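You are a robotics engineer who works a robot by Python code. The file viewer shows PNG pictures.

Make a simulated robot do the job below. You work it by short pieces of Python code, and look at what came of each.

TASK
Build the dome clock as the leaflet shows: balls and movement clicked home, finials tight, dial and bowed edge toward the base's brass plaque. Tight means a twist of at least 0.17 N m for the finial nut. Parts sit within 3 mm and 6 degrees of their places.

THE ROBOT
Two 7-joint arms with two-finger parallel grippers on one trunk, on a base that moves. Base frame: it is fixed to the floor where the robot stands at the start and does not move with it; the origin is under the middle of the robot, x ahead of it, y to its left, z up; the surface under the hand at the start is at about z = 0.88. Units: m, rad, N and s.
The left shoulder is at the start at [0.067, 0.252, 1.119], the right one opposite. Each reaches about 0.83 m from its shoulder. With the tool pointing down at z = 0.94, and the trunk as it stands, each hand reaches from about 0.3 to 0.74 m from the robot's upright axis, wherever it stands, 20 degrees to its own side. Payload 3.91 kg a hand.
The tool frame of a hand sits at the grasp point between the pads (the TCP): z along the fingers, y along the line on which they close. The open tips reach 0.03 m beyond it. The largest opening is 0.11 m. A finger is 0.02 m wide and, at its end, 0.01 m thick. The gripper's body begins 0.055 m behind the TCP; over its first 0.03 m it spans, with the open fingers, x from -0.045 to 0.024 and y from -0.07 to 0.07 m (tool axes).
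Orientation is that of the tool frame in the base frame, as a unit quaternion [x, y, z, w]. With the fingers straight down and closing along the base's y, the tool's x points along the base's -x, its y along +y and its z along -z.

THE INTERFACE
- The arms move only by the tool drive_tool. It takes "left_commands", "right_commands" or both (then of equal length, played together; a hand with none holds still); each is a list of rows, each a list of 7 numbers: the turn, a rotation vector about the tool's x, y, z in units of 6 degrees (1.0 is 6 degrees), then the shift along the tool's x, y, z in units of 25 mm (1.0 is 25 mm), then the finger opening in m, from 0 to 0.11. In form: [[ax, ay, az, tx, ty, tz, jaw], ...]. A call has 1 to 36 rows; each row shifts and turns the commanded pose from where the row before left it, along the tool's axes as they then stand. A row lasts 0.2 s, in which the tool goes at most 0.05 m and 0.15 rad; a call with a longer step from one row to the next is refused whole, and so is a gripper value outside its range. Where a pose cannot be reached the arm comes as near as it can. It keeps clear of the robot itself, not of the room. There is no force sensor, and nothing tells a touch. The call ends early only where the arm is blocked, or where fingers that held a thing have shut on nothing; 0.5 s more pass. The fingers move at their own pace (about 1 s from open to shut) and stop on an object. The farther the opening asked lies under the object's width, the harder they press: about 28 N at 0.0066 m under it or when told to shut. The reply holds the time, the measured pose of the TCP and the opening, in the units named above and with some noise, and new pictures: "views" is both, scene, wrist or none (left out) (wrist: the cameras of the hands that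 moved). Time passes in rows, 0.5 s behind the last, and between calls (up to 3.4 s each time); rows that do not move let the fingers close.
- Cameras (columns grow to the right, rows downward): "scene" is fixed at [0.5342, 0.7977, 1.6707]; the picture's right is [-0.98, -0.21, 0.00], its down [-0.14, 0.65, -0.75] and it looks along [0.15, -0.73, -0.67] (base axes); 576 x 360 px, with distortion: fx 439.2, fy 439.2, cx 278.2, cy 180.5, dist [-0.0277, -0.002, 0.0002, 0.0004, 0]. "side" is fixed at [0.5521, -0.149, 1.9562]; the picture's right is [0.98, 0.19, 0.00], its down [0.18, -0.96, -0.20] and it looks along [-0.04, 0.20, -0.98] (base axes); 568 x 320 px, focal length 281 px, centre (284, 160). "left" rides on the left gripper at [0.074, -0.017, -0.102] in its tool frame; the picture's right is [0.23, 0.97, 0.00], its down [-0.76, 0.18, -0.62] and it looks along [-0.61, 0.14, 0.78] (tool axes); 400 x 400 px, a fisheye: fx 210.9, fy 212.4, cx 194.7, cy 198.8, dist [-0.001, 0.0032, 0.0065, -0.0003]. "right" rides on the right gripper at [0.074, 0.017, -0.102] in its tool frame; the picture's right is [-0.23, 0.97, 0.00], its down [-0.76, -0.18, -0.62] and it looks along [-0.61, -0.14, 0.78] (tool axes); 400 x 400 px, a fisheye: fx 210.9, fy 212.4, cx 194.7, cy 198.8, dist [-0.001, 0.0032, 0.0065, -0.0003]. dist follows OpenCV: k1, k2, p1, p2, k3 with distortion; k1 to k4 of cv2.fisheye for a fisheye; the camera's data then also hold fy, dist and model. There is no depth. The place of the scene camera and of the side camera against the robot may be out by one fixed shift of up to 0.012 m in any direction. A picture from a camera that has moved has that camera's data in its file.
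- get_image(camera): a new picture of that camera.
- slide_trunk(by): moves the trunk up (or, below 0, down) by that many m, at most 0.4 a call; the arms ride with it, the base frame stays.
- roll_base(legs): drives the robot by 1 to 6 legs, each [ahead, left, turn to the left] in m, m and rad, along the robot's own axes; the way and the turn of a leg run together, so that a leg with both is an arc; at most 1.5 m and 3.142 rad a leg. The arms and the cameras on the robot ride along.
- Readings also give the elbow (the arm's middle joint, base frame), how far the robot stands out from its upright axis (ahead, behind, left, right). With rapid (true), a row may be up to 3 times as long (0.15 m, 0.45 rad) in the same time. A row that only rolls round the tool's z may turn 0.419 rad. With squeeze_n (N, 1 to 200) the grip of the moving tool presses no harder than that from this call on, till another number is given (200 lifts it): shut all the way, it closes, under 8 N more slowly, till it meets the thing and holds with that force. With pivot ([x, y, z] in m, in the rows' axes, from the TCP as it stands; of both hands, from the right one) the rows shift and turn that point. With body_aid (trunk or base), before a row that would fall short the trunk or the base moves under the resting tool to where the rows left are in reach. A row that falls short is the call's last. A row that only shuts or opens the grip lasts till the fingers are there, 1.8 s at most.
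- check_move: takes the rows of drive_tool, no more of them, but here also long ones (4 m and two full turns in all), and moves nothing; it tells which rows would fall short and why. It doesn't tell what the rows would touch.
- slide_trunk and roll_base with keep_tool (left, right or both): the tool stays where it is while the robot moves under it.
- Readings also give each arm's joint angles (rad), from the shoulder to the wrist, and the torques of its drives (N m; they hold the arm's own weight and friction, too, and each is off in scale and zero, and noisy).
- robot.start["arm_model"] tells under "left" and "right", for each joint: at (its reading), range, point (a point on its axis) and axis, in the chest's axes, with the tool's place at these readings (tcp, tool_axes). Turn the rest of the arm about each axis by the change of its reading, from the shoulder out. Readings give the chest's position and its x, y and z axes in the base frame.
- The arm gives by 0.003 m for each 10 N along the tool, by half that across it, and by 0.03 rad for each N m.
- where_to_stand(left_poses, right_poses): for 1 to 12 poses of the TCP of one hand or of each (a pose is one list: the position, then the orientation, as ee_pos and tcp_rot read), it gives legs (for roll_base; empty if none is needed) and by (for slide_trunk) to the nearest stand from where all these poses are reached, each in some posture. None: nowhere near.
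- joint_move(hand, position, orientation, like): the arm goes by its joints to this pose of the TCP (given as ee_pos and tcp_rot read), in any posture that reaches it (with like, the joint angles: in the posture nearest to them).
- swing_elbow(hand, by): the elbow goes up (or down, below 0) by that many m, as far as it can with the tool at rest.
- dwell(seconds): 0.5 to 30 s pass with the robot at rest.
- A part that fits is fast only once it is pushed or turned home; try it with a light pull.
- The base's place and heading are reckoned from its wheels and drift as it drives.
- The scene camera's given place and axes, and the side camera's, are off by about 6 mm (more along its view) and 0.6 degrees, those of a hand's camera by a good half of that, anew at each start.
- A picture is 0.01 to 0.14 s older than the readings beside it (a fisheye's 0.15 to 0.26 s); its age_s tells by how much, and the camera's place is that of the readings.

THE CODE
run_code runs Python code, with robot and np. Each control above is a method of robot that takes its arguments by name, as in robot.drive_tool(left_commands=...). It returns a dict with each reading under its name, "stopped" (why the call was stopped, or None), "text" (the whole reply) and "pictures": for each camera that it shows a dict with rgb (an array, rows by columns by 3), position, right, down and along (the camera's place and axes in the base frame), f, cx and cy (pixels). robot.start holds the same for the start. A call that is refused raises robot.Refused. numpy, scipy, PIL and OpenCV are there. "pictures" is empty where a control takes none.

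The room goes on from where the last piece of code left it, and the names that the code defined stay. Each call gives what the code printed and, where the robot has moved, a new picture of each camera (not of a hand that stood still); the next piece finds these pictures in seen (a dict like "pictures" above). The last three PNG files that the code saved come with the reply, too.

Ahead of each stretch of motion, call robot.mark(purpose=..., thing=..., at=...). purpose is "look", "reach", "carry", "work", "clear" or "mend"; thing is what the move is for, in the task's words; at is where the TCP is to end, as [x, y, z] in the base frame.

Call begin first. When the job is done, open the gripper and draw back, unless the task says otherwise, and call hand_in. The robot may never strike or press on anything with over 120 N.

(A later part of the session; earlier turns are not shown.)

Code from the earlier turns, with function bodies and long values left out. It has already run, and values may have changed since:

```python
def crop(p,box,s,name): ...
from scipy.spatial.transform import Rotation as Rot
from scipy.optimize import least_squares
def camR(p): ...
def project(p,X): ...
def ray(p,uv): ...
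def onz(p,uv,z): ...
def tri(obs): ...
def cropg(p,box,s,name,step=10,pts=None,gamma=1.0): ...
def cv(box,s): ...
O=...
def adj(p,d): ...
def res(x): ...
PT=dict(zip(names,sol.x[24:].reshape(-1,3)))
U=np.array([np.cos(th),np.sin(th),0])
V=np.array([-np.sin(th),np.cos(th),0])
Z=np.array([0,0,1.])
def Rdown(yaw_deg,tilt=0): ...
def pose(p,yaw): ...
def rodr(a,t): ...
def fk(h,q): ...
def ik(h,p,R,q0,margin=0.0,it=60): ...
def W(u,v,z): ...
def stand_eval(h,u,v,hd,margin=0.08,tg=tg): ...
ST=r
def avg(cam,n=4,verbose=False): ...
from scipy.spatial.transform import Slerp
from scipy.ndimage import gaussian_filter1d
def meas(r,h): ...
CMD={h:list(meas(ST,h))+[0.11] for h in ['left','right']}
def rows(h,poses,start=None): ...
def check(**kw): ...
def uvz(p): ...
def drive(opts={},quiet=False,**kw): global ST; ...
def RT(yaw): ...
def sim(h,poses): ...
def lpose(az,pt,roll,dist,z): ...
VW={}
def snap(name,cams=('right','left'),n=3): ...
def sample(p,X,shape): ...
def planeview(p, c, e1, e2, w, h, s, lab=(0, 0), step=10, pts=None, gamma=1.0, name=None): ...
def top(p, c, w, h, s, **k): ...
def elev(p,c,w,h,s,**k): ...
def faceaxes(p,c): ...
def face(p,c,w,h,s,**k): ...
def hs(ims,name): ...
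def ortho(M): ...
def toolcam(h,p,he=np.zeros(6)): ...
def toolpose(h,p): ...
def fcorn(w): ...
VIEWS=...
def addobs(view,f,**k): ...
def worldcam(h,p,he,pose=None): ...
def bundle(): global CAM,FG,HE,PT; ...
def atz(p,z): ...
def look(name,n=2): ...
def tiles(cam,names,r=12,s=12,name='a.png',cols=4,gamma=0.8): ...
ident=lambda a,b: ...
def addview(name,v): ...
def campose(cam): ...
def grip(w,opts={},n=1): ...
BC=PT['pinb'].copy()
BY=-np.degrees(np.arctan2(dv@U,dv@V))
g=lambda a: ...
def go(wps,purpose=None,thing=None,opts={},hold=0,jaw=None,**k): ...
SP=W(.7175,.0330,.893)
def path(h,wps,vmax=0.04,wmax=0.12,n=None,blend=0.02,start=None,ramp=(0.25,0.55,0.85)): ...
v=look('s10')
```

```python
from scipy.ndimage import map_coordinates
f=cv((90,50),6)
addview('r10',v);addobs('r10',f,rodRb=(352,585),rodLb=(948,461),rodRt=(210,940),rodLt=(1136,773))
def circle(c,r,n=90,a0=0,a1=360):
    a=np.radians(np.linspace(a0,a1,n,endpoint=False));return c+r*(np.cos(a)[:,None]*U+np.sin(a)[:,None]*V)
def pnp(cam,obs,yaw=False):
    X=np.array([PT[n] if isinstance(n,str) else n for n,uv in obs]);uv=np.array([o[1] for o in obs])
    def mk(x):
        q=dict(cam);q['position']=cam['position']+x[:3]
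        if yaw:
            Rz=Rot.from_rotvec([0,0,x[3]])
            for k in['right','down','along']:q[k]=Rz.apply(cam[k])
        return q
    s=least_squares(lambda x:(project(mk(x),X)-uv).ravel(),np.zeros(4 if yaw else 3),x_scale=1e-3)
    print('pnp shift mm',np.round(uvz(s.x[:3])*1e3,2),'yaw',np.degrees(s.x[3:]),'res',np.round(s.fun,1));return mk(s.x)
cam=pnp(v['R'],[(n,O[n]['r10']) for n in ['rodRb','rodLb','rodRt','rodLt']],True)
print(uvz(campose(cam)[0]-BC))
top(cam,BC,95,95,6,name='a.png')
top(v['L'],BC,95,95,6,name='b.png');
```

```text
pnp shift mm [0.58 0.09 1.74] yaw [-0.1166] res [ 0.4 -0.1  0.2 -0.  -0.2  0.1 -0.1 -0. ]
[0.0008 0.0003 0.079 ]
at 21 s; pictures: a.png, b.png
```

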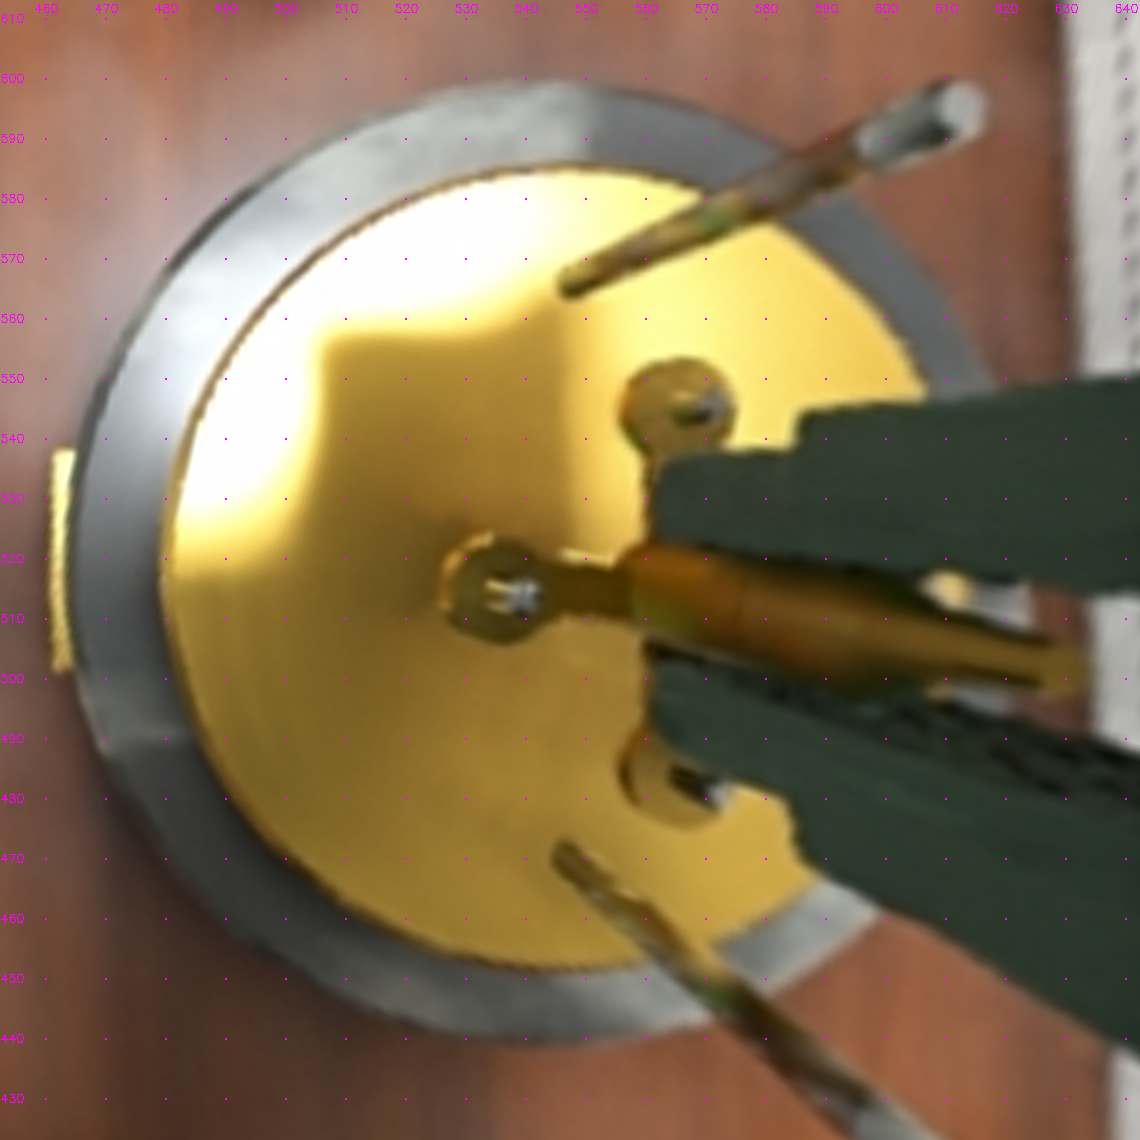

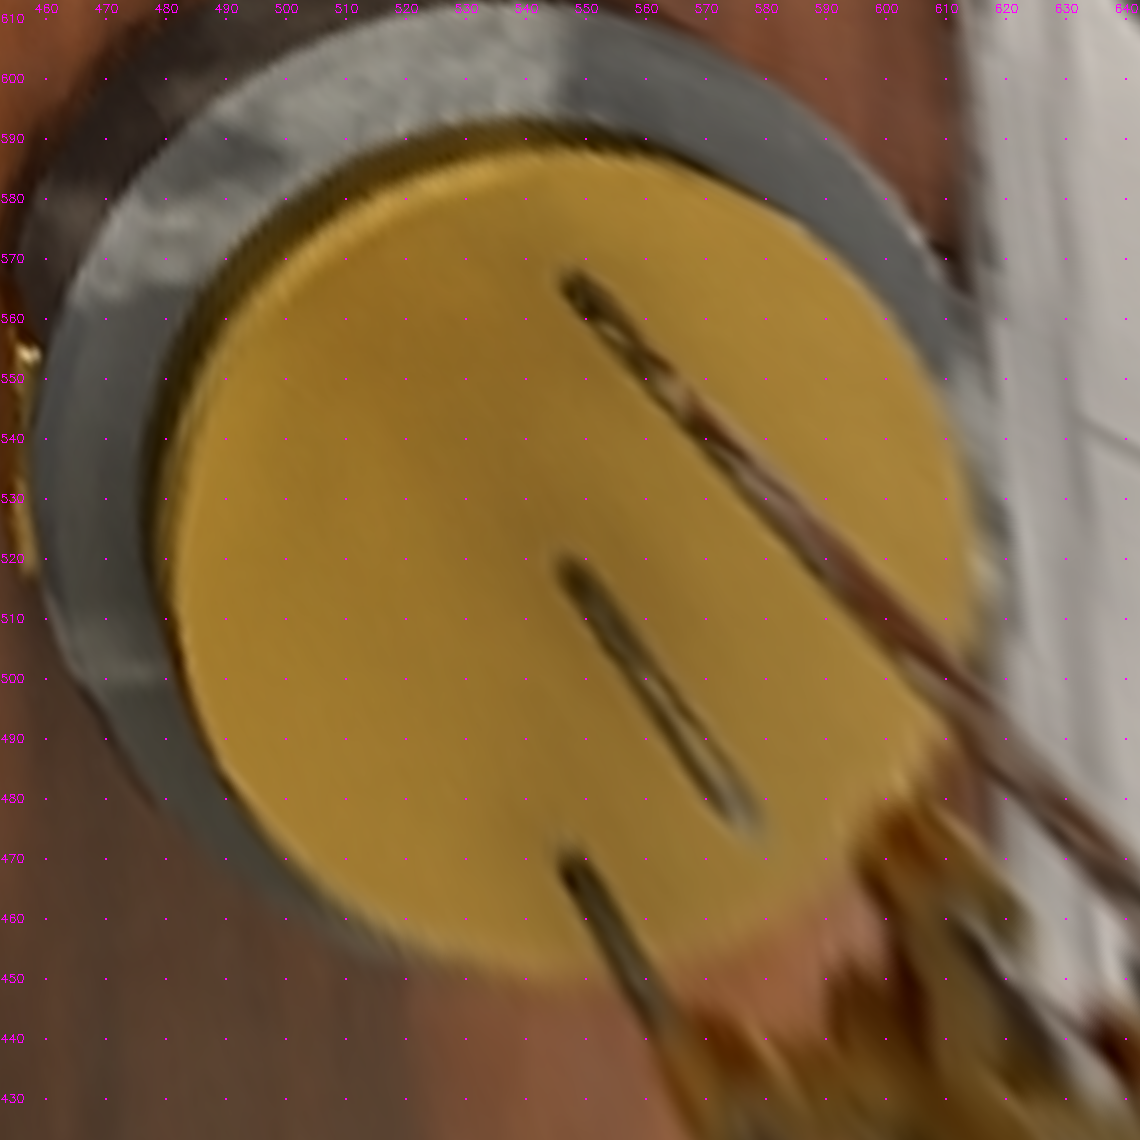

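```python
def rel(du=0,dv=0,dz=0,dyaw=0,jaw=None):
    c=CMD['right'];return (c[0]+W(du,dv,dz)*1e-3,Rot.from_euler('z',dyaw,degrees=True)*c[1],c[2] if jaw is None else jaw)
go([rel(0,0,-27)],'carry','pendulum spider',n=6)
v=look('s11')
cropg(v['R'],(90,50,320,240),6,'b.png',pts=project(v['R'],[PT[n] for n in ['rodRb','rodRt','rodLb','rodLt','pinb','pint']]))
elev(v['L'],atz(BC,.94),50,40,11,name='c.png',pts=[PT[n] for n in ['rodRb','rodRt','rodLb','rodLt','pinb','pint']]);
```

```text
right t 22.3 stop None uvz [0.5483 0.5179 0.9612] err mm [ 1.  -0.2 -0.8] deg [-0.11 -0.02  0.2 ] jaw 0.0134 
  q [1.784, 0.009, -1.775, 1.196, 1.611, -1.368, 1.525] tau [22.9, -0.6, 7.54, -0.23, -0.11, 0.12, 0.02] elbow [0.5018 0.2189 1.2099] chest [0.1947, 0.2681, 1.2354]
s11 cam-pose err [ 2.3  0.7 -2.1] [-0.1   0.03  0.13] left cam moved [ 0.1 -0.9 -0.3] [ 0.07 -0.02 -0.05] left ee [-0.4  1.8 -0.2]
at 22 s; pictures: scene, right, side, b.png, c.png
```

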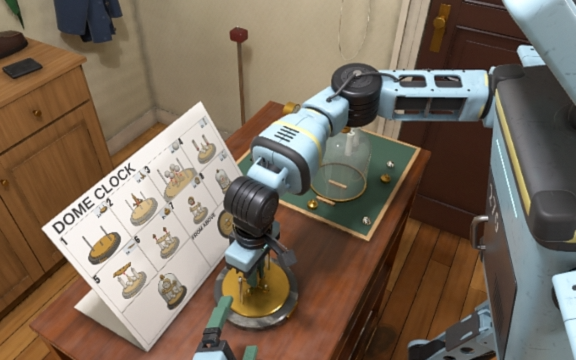

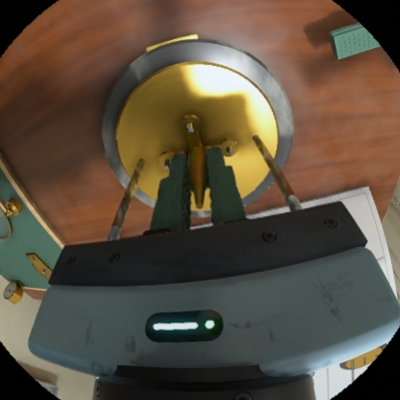

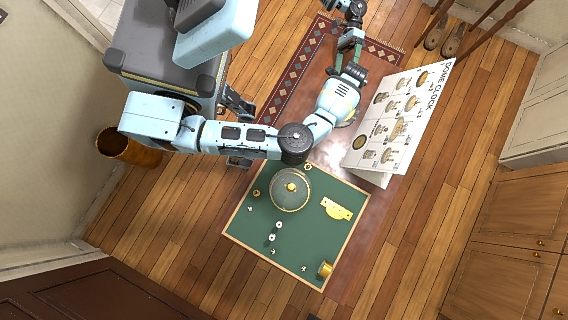

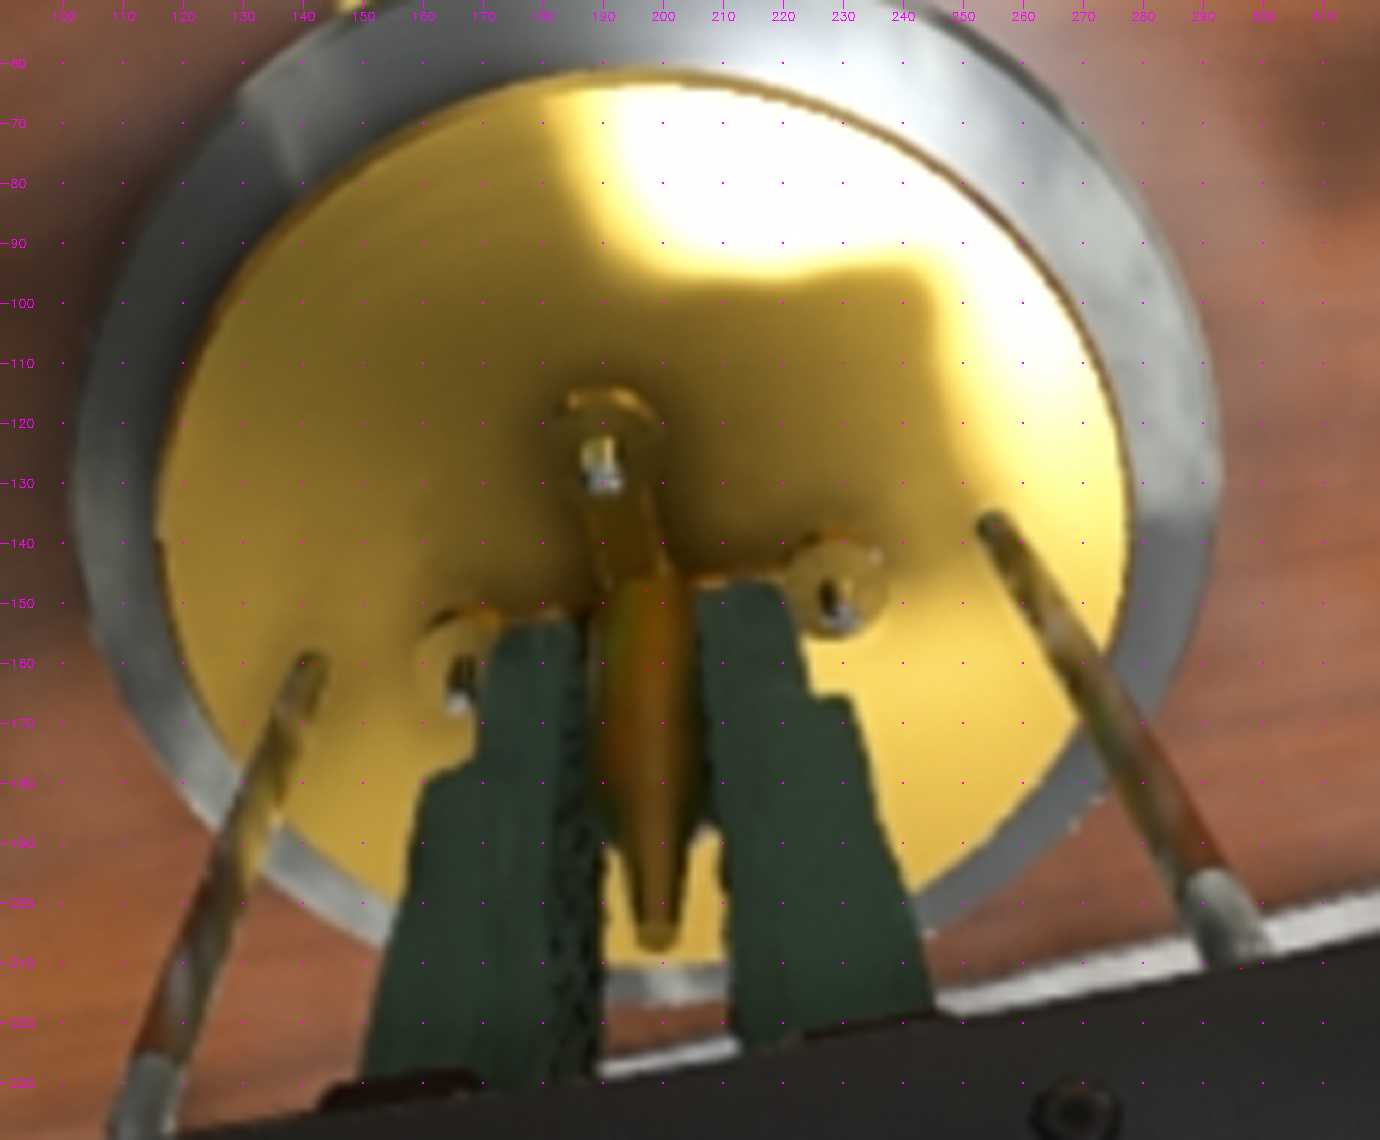

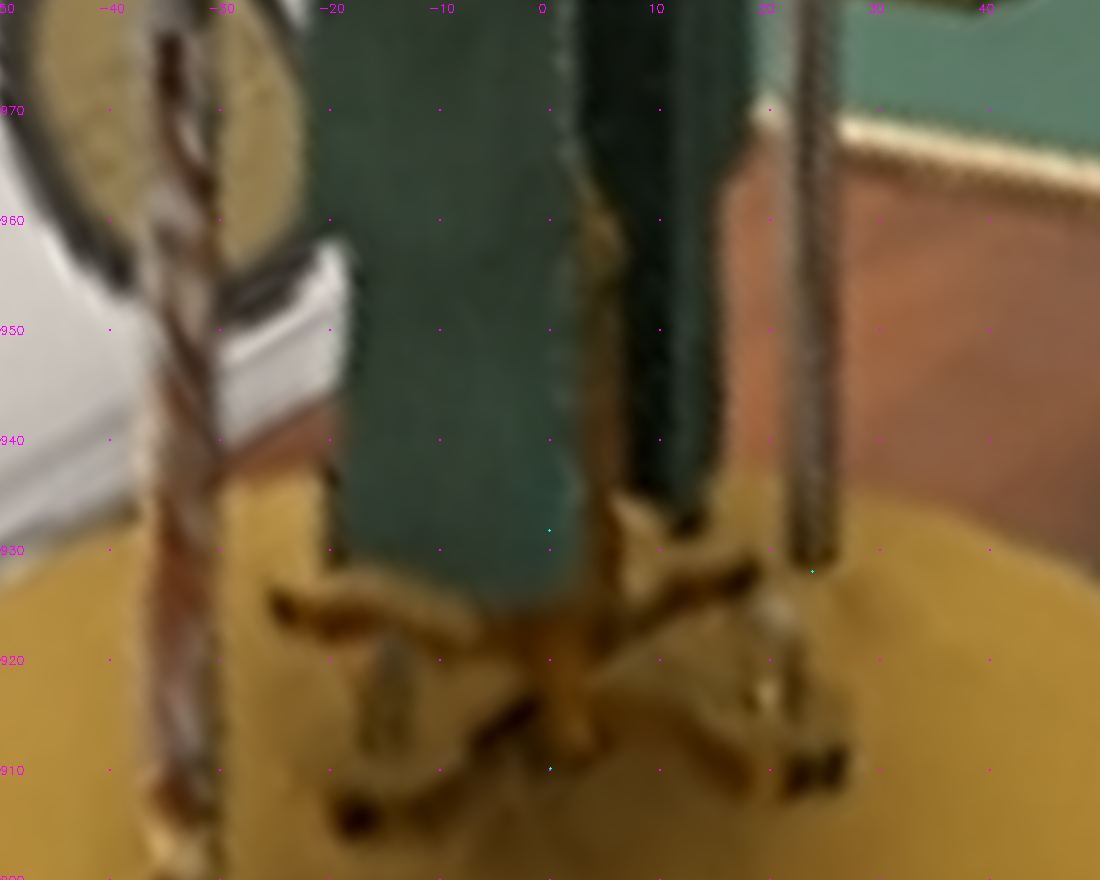

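```python
go([rel(-0.5,0,-5)],'carry','pendulum spider',n=2,hold=1)
v=look('s12')
hs([cropg(VW[k]['right'],(140,100,255,230),6,None,gamma=0.7) for k in ['s11','s12']],'a.png')
elev(v['L'],atz(BC,.94),50,40,11,name='c.png',pts=[PT[n] for n in ['rodRb','rodRt','rodLb','rodLt','pinb','pint']],gamma=0.7);
```

```text
right t 23.0 stop None uvz [0.5481 0.5174 0.9575] err mm [ 1.3 -0.7  0.5] deg [-0.08 -0.24  0.2 ] jaw 0.0134 
  q [1.778, 0.01, -1.778, 1.199, 1.602, -1.361, 1.529] tau [20.84, -0.14, 7.08, 0.9, 0.3, -0.04, 0.0] elbow [0.5022 0.219  1.2113] chest [0.1946, 0.2682, 1.2354]
s12 cam-pose err [0.9 0.2 1.1] [-0.09 -0.17  0.11] left cam moved [ 0.  -0.8 -0.3] [ 0.08 -0.03 -0.03] left ee [-0.5  1.9 -0.2]
at 23 s; pictures: scene, right, side, a.png, c.png
```

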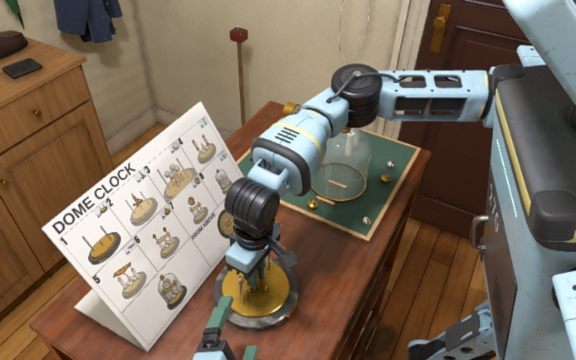

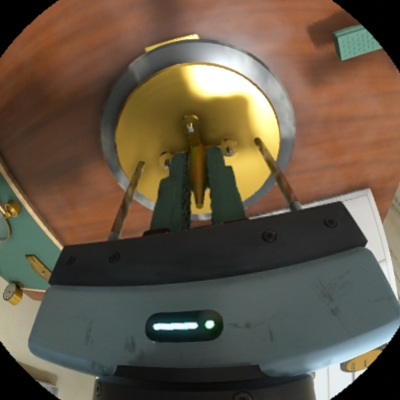

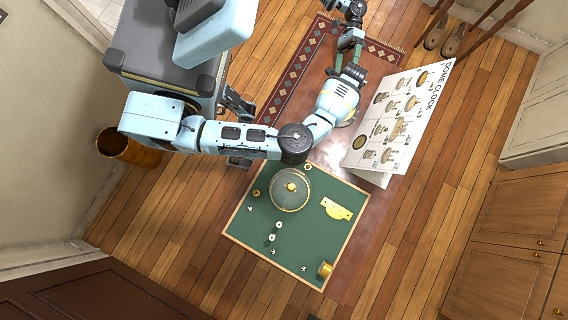

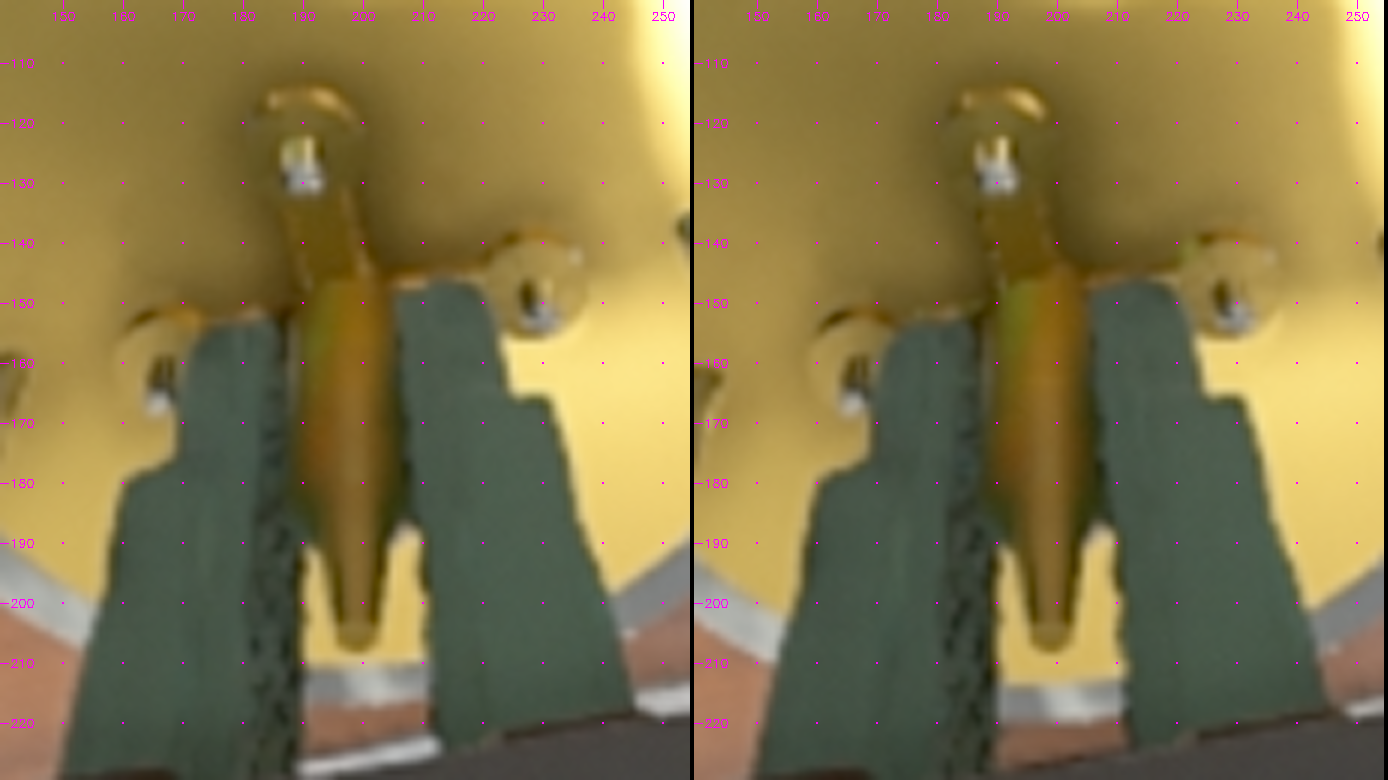

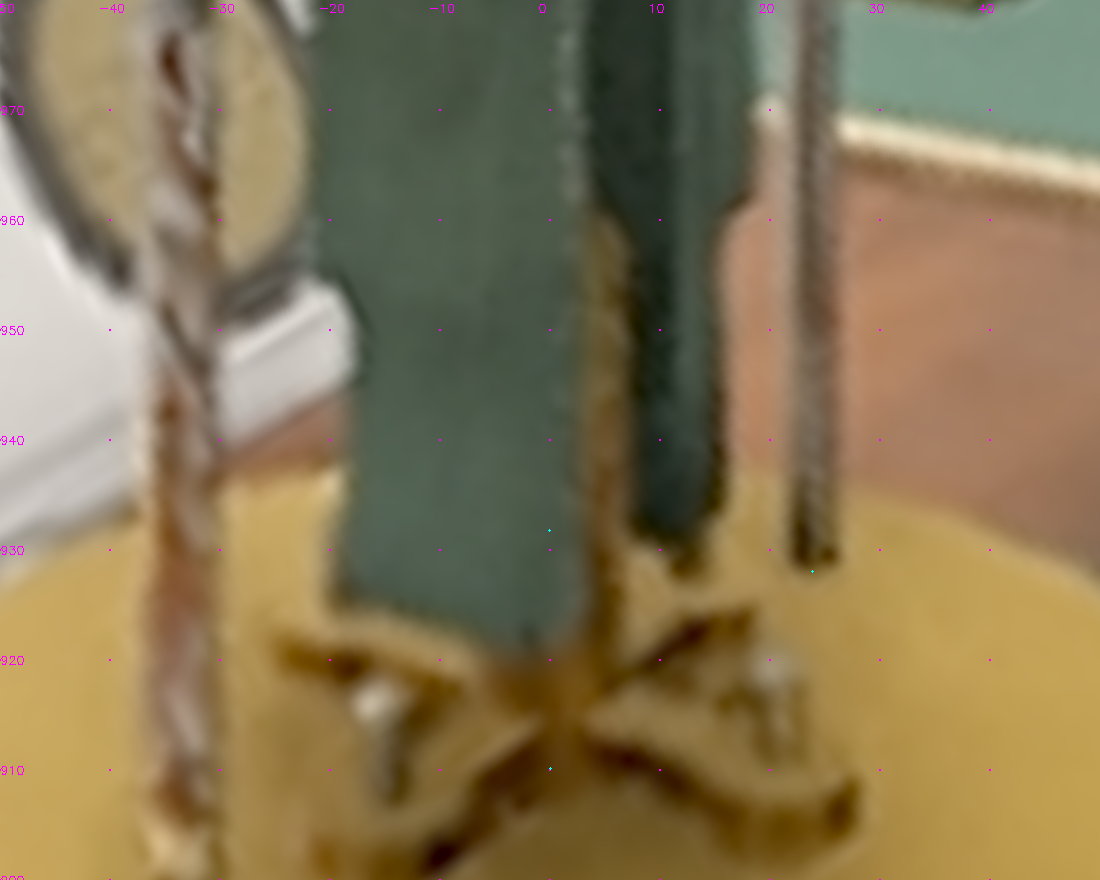

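```python
DOME=atz(PT['domeknob'],0)
def d_dome(P):
    P=np.atleast_2d(P);r=np.linalg.norm((P-DOME)[:,:2],axis=1);z=P[:,2]
    prof=np.array([[.074,.888],[.072,.9],[.072,1.01],[.069,1.022],[.06,1.035],[.045,1.047],[.03,1.053],[.016,1.058],[.013,1.083],[0,1.083]])
    pr=np.concatenate([np.linspace(a,b,30) for a,b in zip(prof[:-1],prof[1:])])
    d=np.min(np.hypot(r[:,None]-pr[:,0],z[:,None]-pr[:,1]),1)
    ins=(z<1.083)&(r<np.interp(z,prof[:-1,1],prof[:-1,0]));return np.where(ins,-d,d)
LP=np.array([PT['leafBR']+a*(PT['leafBL']-PT['leafBR'])+b*(PT['leafTR']-PT['leafBR']) for a in np.linspace(0,1,45) for b in np.linspace(0,1,32)])
from scipy.spatial import cKDTree
LT=cKDTree(LP)
def box(x,y,z,n=(5,9,4)): return np.array([[a,b,c] for a in np.linspace(*x,n[0]) for b in np.linspace(*y,n[1]) for c in np.linspace(*z,n[2])])
def handpts(w,s=1):
    return np.r_[box((-.045,.024),(-.07,.07),(-.11,-.055),(6,15,4)),box((.06,.098),(s*.017-.02,s*.017+.02),(-.135,-.1),(3,3,3)),
      box((-.013,.013),(w/2,w/2+.016),(-.055,0),(2,2,5)),box((-.013,.013),(-w/2,-w/2-.016),(-.055,0),(2,2,5)),box((-.01,.01),(w/2,w/2+.012),(0,.03),(2,2,3)),box((-.01,.01),(-w/2,-w/2-.012),(0,.03),(2,2,3))]
LH=cKDTree(CMD['left'][0]+CMD['left'][1].apply(handpts(.11,-1)))
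def room(ps):
    out=[]
    for (q,e,pts),(p,R,j) in zip(sim('right',ps),ps):
        H=p+R.apply(handpts(max(j,.02)));A=np.linspace(pts[3],pts[5],10)
        out.append([d_dome(H).min(),d_dome(A).min()-.065,LT.query(H)[0].min(),LT.query(A)[0].min()-.065,LH.query(H)[0].min(),-e,3-abs(q[6])])
    print('room: hand-dome, arm-dome, hand-leaflet, arm-leaflet, lefthand, -ik, q7 margin',np.min(out,0));check(right=ps)
B1=PT['ball1']
w1=[(atz(CMD['right'][0],1.065),RT(BY),0.028),(atz(B1,1.06),RT(-20),0.04),(atz(B1,0.965),RT(-20),0.04)]
room(path('right',w1));room(path('right',w1+[(atz(B1,0.922),RT(-20),0.04)]))
hs([face(VW['s7']['R'],PT['ball4'],16,16,16,step=5,gamma=0.7),face(VW['s9']['R'],PT['ball4'],16,16,16,step=5,gamma=0.7),face(VW['s5']['R'],PT['ball3'],16,16,16,step=5,gamma=0.7)],'a.png')
```

```text
room: hand-dome, arm-dome, hand-leaflet, arm-leaflet, lefthand, -ik, q7 margin [ 0.03    0.0631  0.1119  0.1655  0.0341 -0.0002  0.759 ]
every row is in reach
room: hand-dome, arm-dome, hand-leaflet, arm-leaflet, lefthand, -ik, q7 margin [ 0.0285  0.0383  0.112   0.1655  0.0341 -0.0002  0.7508]
every row is in reach
at 23 s; pictures: scene, side, a.png
```

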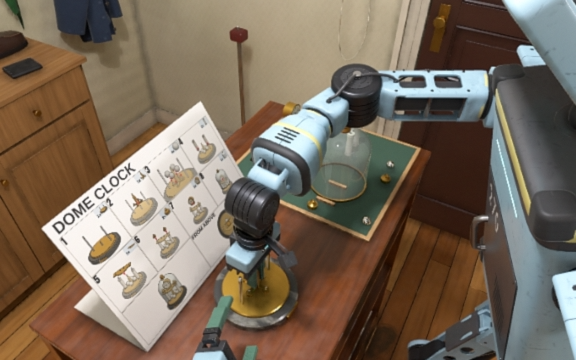

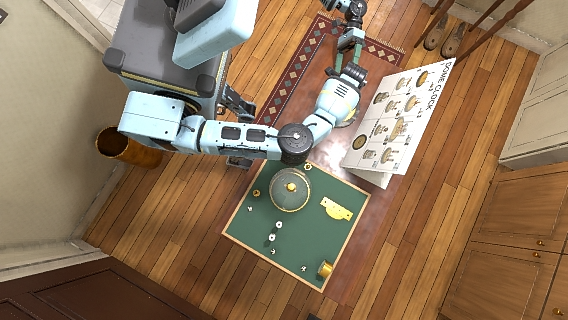

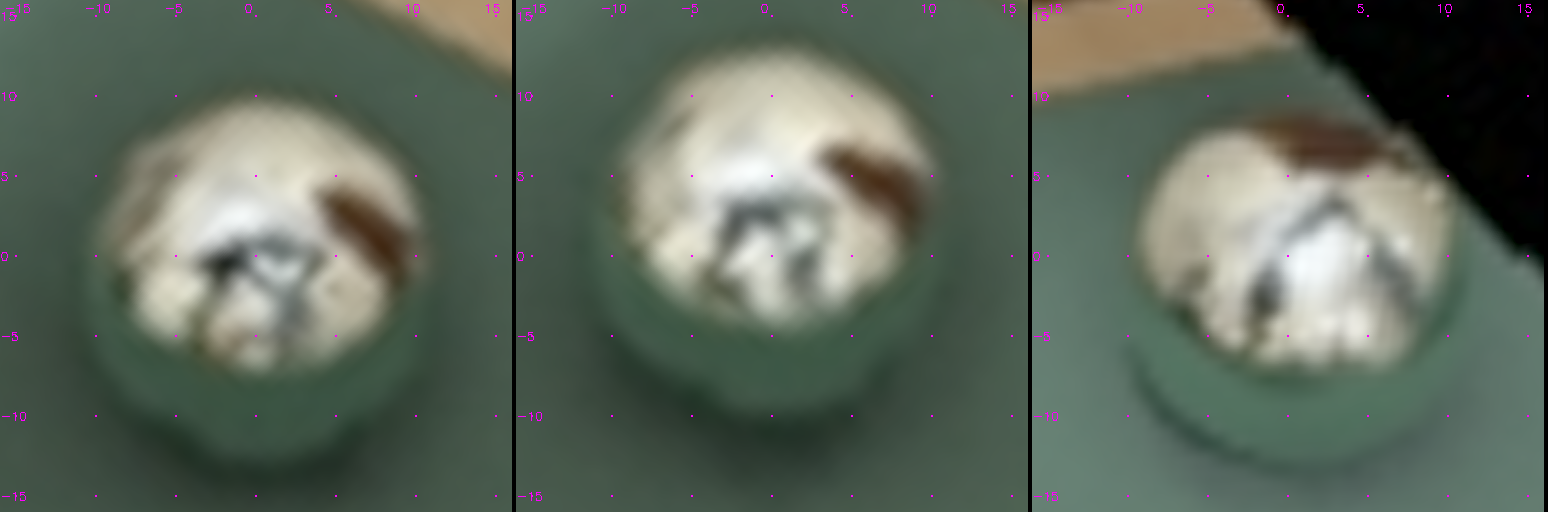

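```python
robot.mark(purpose='clear',thing='pendulum spider',at=[round(float(x),4) for x in CMD['right'][0]])
grip(0.028)
def settle(t=0.5):
    global ST
    ST=robot.dwell(seconds=t);p,R=meas(ST,'right');print('settled err mm',np.round(uvz(p-CMD['right'][0])*1e3,1),'jaw',ST['right_gripper_width'],'tau',ST['right_joint torques'])
w1=[(atz(CMD['right'][0],1.06),RT(BY),0.028),(atz(B1,1.04),RT(-20),0.038),(atz(B1,0.95),RT(-20),0.038)]
go(w1,'reach','ball',blend=0.014);settle()
v=look('s13')
BZ=0.8977;BR=0.0112
def ring(cam,c,r,n=24):
    e1,e2=faceaxes(cam,c);a=np.linspace(0,2*np.pi,n,endpoint=False);return c+r*(np.cos(a)[:,None]*e1+np.sin(a)[:,None]*e2)
B1=atz(B1,BZ)
face(v['R'],B1,20,20,20,step=5,gamma=0.7,name='a.png',pts=ring(v['R'],B1,BR))
elev(v['L'],atz(BC,.94),50,45,11,name='c.png',pts=[PT[n] for n in ['rodRb','rodRt','rodLb','rodLt','pinb','pint']],gamma=0.7);
```

```text
right t 23.6 stop None uvz [0.5483 0.5168 0.9563] err mm [ 1.5 -1.3 -0.7] deg [-0.19 -0.26  0.2 ] jaw 0.0283 
  q [1.777, 0.01, -1.778, 1.199, 1.602, -1.361, 1.529] tau [21.35, -0.61, 7.4, -0.36, -0.08, 0.23, -0.03] elbow [0.5017 0.2176 1.2101] chest [0.1945, 0.268, 1.2354]
right t 27.2 stop None uvz [0.4302 0.2245 0.949 ] err mm [ 2.1 -1.  -1. ] deg [-0.11  0.    0.21] jaw 0.0371 
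  q [1.829, 0.881, -1.95, 2.41, 1.295, -1.325, 2.239] tau [14.66, 0.4, 6.63, 2.34, -0.06, 0.13, 0.04] elbow [ 0.4971 -0.0633  1.2217] chest [0.1948, 0.2676, 1.2366]
settled err mm [ 2.  -1.  -0.8] jaw 0.0371 tau [14.82, 0.54, 6.45, 2.18, 0.04, 0.11, -0.02]
s13 cam-pose err [ 1.5 -1.1 -0.8] [-0.1   0.03  0.21] left cam moved [ 0.1 -0.9 -0.3] [ 0.07 -0.02 -0.04] left ee [-1.1 -0.1 -0.2]
at 28 s; pictures: scene, right, side, a.png, c.png
```

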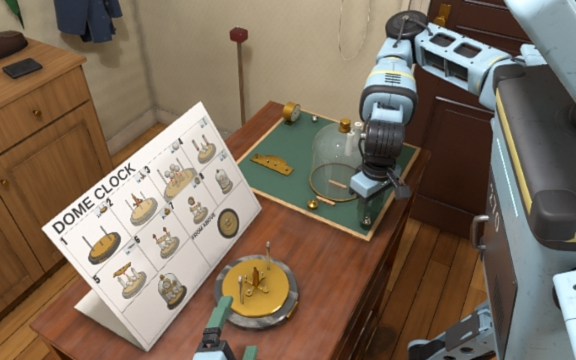

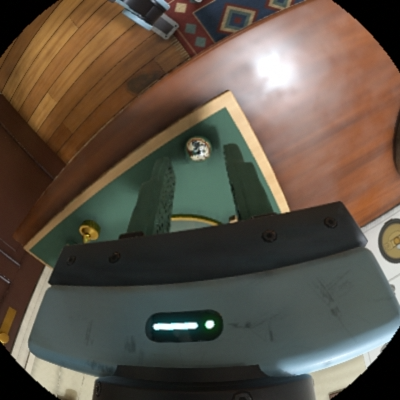

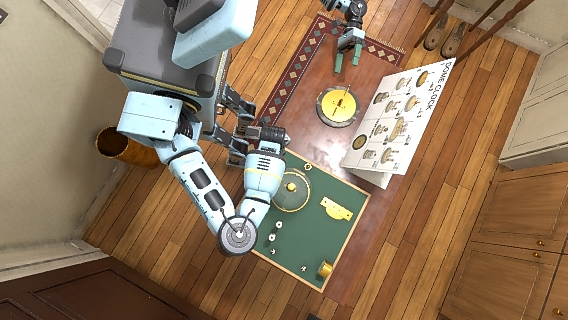

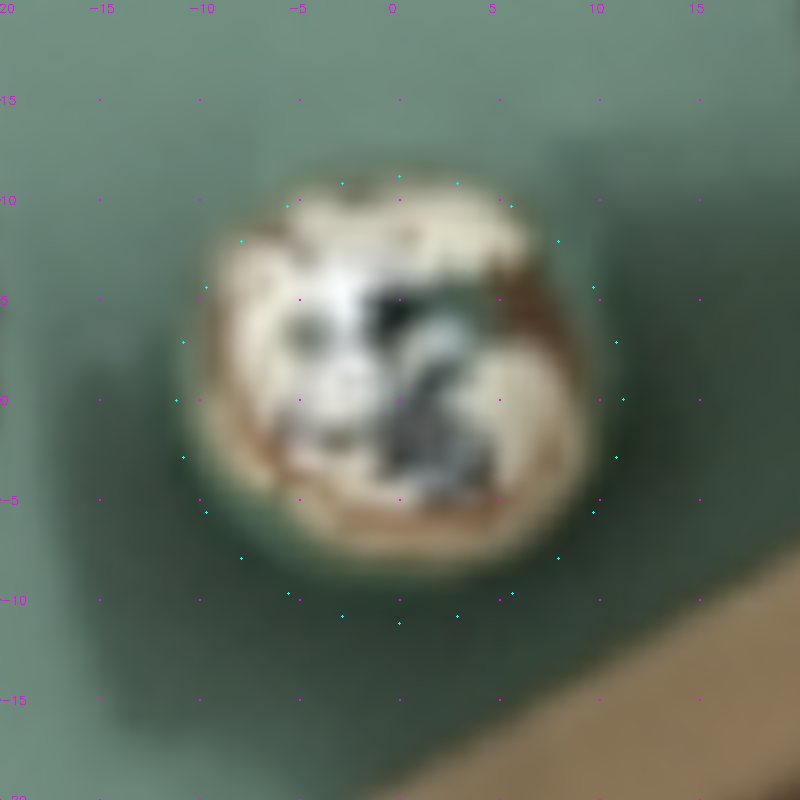

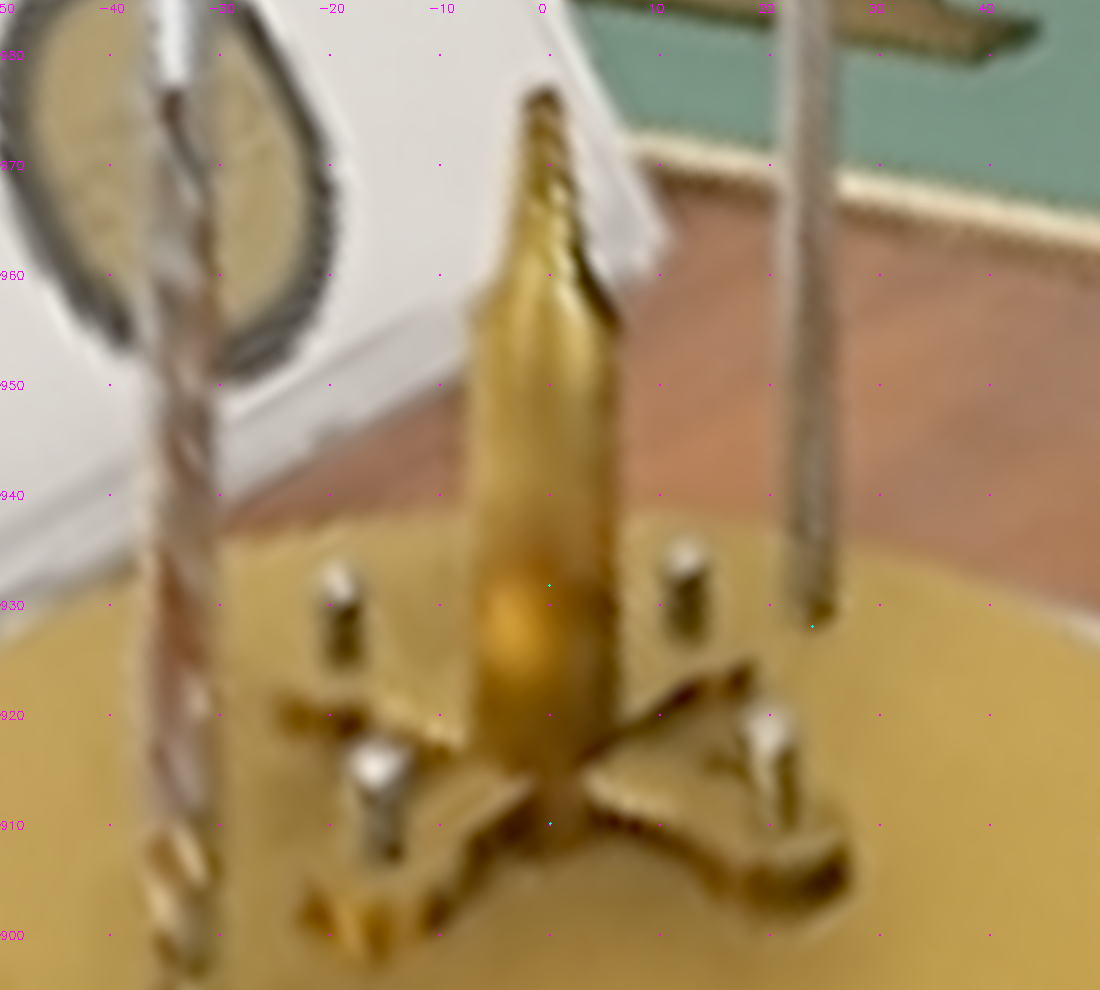

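```python
go([rel(-1.1,0.8,-28.4,jaw=0.034)],'reach','ball',n=4,hold=1)
v=look('s14')
grip(0.0)
v=look('s15')
def tface(v,c,w=20,s=16,r=BR,**k):
    cam=v['T'];d=c-cam['position'];d/=np.linalg.norm(d);e1=np.cross(d,-Z);e1/=np.linalg.norm(e1);e2=np.cross(e1,d)
    a=np.linspace(0,2*np.pi,24,endpoint=False)
    return planeview(cam,c,e1,e2,w,w,s,step=5,pts=c+r*(np.cos(a)[:,None]*e1+np.sin(a)[:,None]*e2),**k)
hs([tface(VW[k],np.array([0,0,.023]),gamma=0.6) for k in ['s14','s15']],'a.png')
hs([elev(VW[k]['L'],atz(B1,.905),35,30,8,gamma=0.7) for k in ['s13','s15']],'b.png')
```

```text
right t 28.8 stop None uvz [0.4284 0.2242 0.9197] err mm [ 1.5 -2.1 -1.9] deg [-0.11  0.    0.21] jaw 0.0342 
  q [1.761, 0.864, -1.979, 2.374, 1.21, -1.293, 2.248] tau [14.82, 0.34, 6.85, 2.16, -0.1, 0.1, 0.05] elbow [ 0.4959 -0.0601  1.205 ] chest [0.1948, 0.2676, 1.2365]
s14 cam-pose err [ 1.2 -0.1 -1.5] [-0.11  0.11  0.18] left cam moved [ 0.1 -0.9 -0.3] [ 0.08 -0.02 -0.04] left ee [-1.  -0.1 -0.2]
right t 29.6 stop None uvz [0.4284 0.2242 0.9197] err mm [ 1.5 -2.1 -1.9] deg [-0.11  0.    0.21] jaw 0.0208 
  q [1.761, 0.864, -1.977, 2.374, 1.21, -1.293, 2.248] tau [14.68, -0.31, 6.53, 2.51, -0.04, 0.11, 0.03] elbow [ 0.4959 -0.0601  1.205 ] chest [0.1948, 0.2676, 1.2366]
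s15 cam-pose err [ 1.2 -0.1 -1.5] [-0.11  0.1   0.18] left cam moved [ 0.1 -0.9 -0.3] [ 0.07 -0.02 -0.04] left ee [-1.1 -0.1 -0.2]
at 30 s; pictures: scene, right, side, a.png, b.png
```

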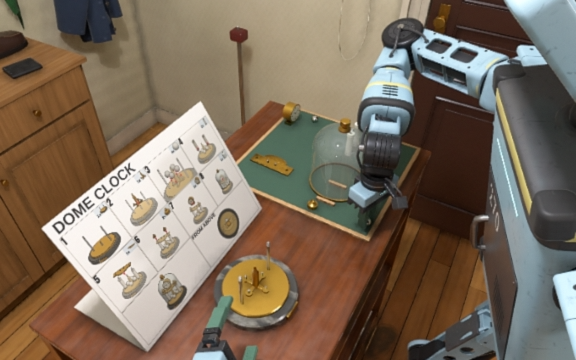

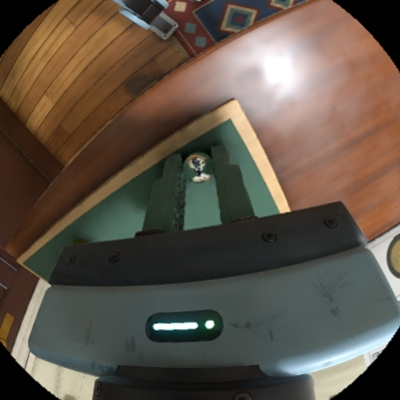

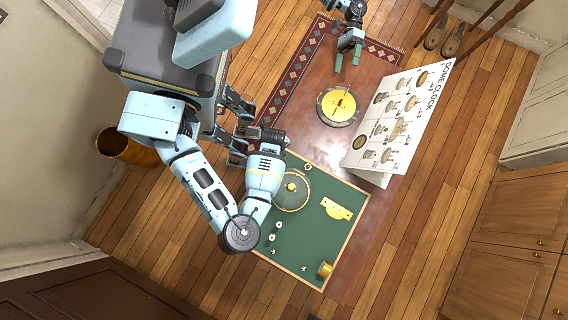

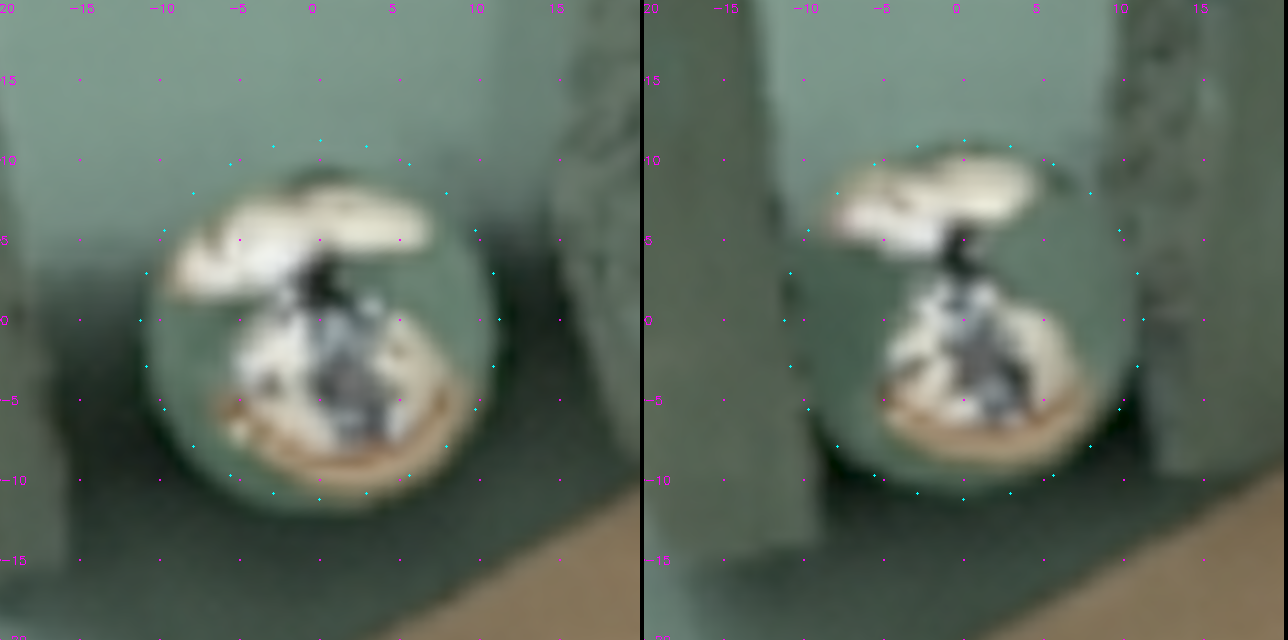

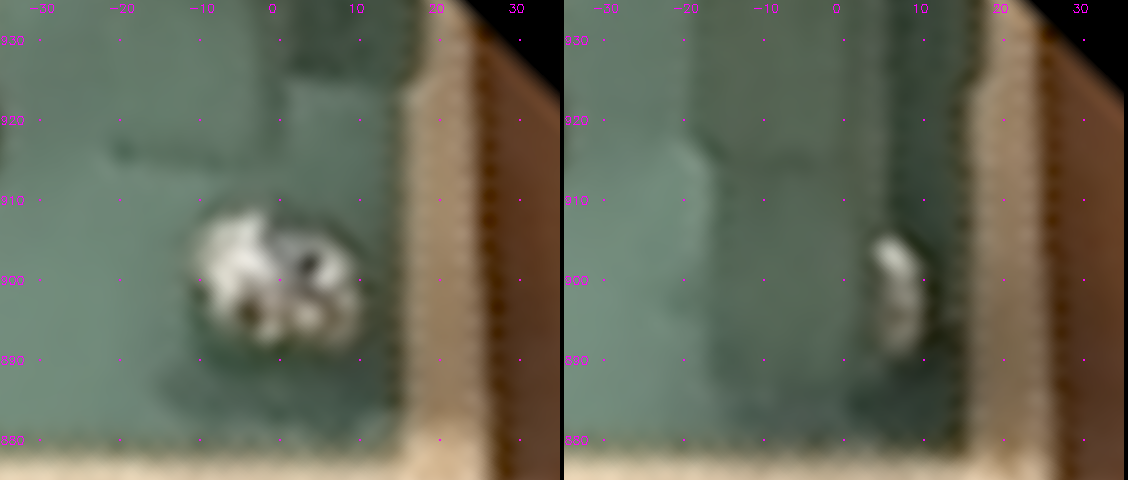

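```python
def edges(cam,X,chan,rng=3.0,sign=0,closed=True):
    uv=project(cam,X);t=np.roll(uv,-1,0)-np.roll(uv,1,0) if closed else np.gradient(uv,axis=0)
    t/=np.linalg.norm(t,axis=1)[:,None];n=np.stack([t[:,1],-t[:,0]],1)
    if closed and np.mean(np.sum(n*(uv-uv.mean(0)),1))<0:n=-n
    s=np.arange(-rng-1,rng+1.01,0.1);I=cam['rgb']@np.array(chan,float)
    pr=np.mean([map_coordinates(I,[(uv[:,1,None]+k*t[:,1,None]+n[:,1,None]*s),(uv[:,0,None]+k*t[:,0,None]+n[:,0,None]*s)],order=3,mode='nearest') for k in(-1,0,1)],0)
    g=gaussian_filter1d(pr,4,axis=1,order=1)*10;g=np.abs(g) if sign==0 else g*sign
    g[:,:10]=0;g[:,-10:]=0;i=g.argmax(1);m=g.max(1);m[(i<=10)|(i>=len(s)-11)]=0
    return uv+n*s[i][:,None],n,m
L13=VW['s13']['L']
def elevpx(cam,c,w,h,s):
    d=c-cam['position'];d[2]=0;d/=np.linalg.norm(d);e1=np.cross(d,Z)
    return lambda X,Y:project(cam,c+e1*(X/s-w)*1e-3+Z*(h-Y/s)*1e-3)[0]
VIEWS['l13']=('left',VW['s13']['left'],0)
addobs('l13',elevpx(L13,atz(BC,.94),50,45,11),pF=(339,572),pL=(379,750),pN=(770,714),pR=(686,547),stip=(541,95))
e,n,m=edges(L13,circle(BC,.067,120),[1,0,-1],rng=2.5,sign=-1)
cropg(L13,(140,70,290,205),9,'a.png',pts=e[m>6])
c12=pnp(VW['s12']['R'],[('rodRb',(140.6,163.5)),('rodLb',(256.0,140.0))])
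e,n,m=edges(c12,circle(BC,.067,120),[1,0,-1],rng=4,sign=-1)
cropg(c12,(100,50,310,240),7,'b.png',pts=e[m>10]);
```

```text
pnp shift mm [ 0.28  0.99 -1.29] yaw [] res [-0.  -0.2  0.   0.1]
at 30 s; pictures: a.png, b.png
```

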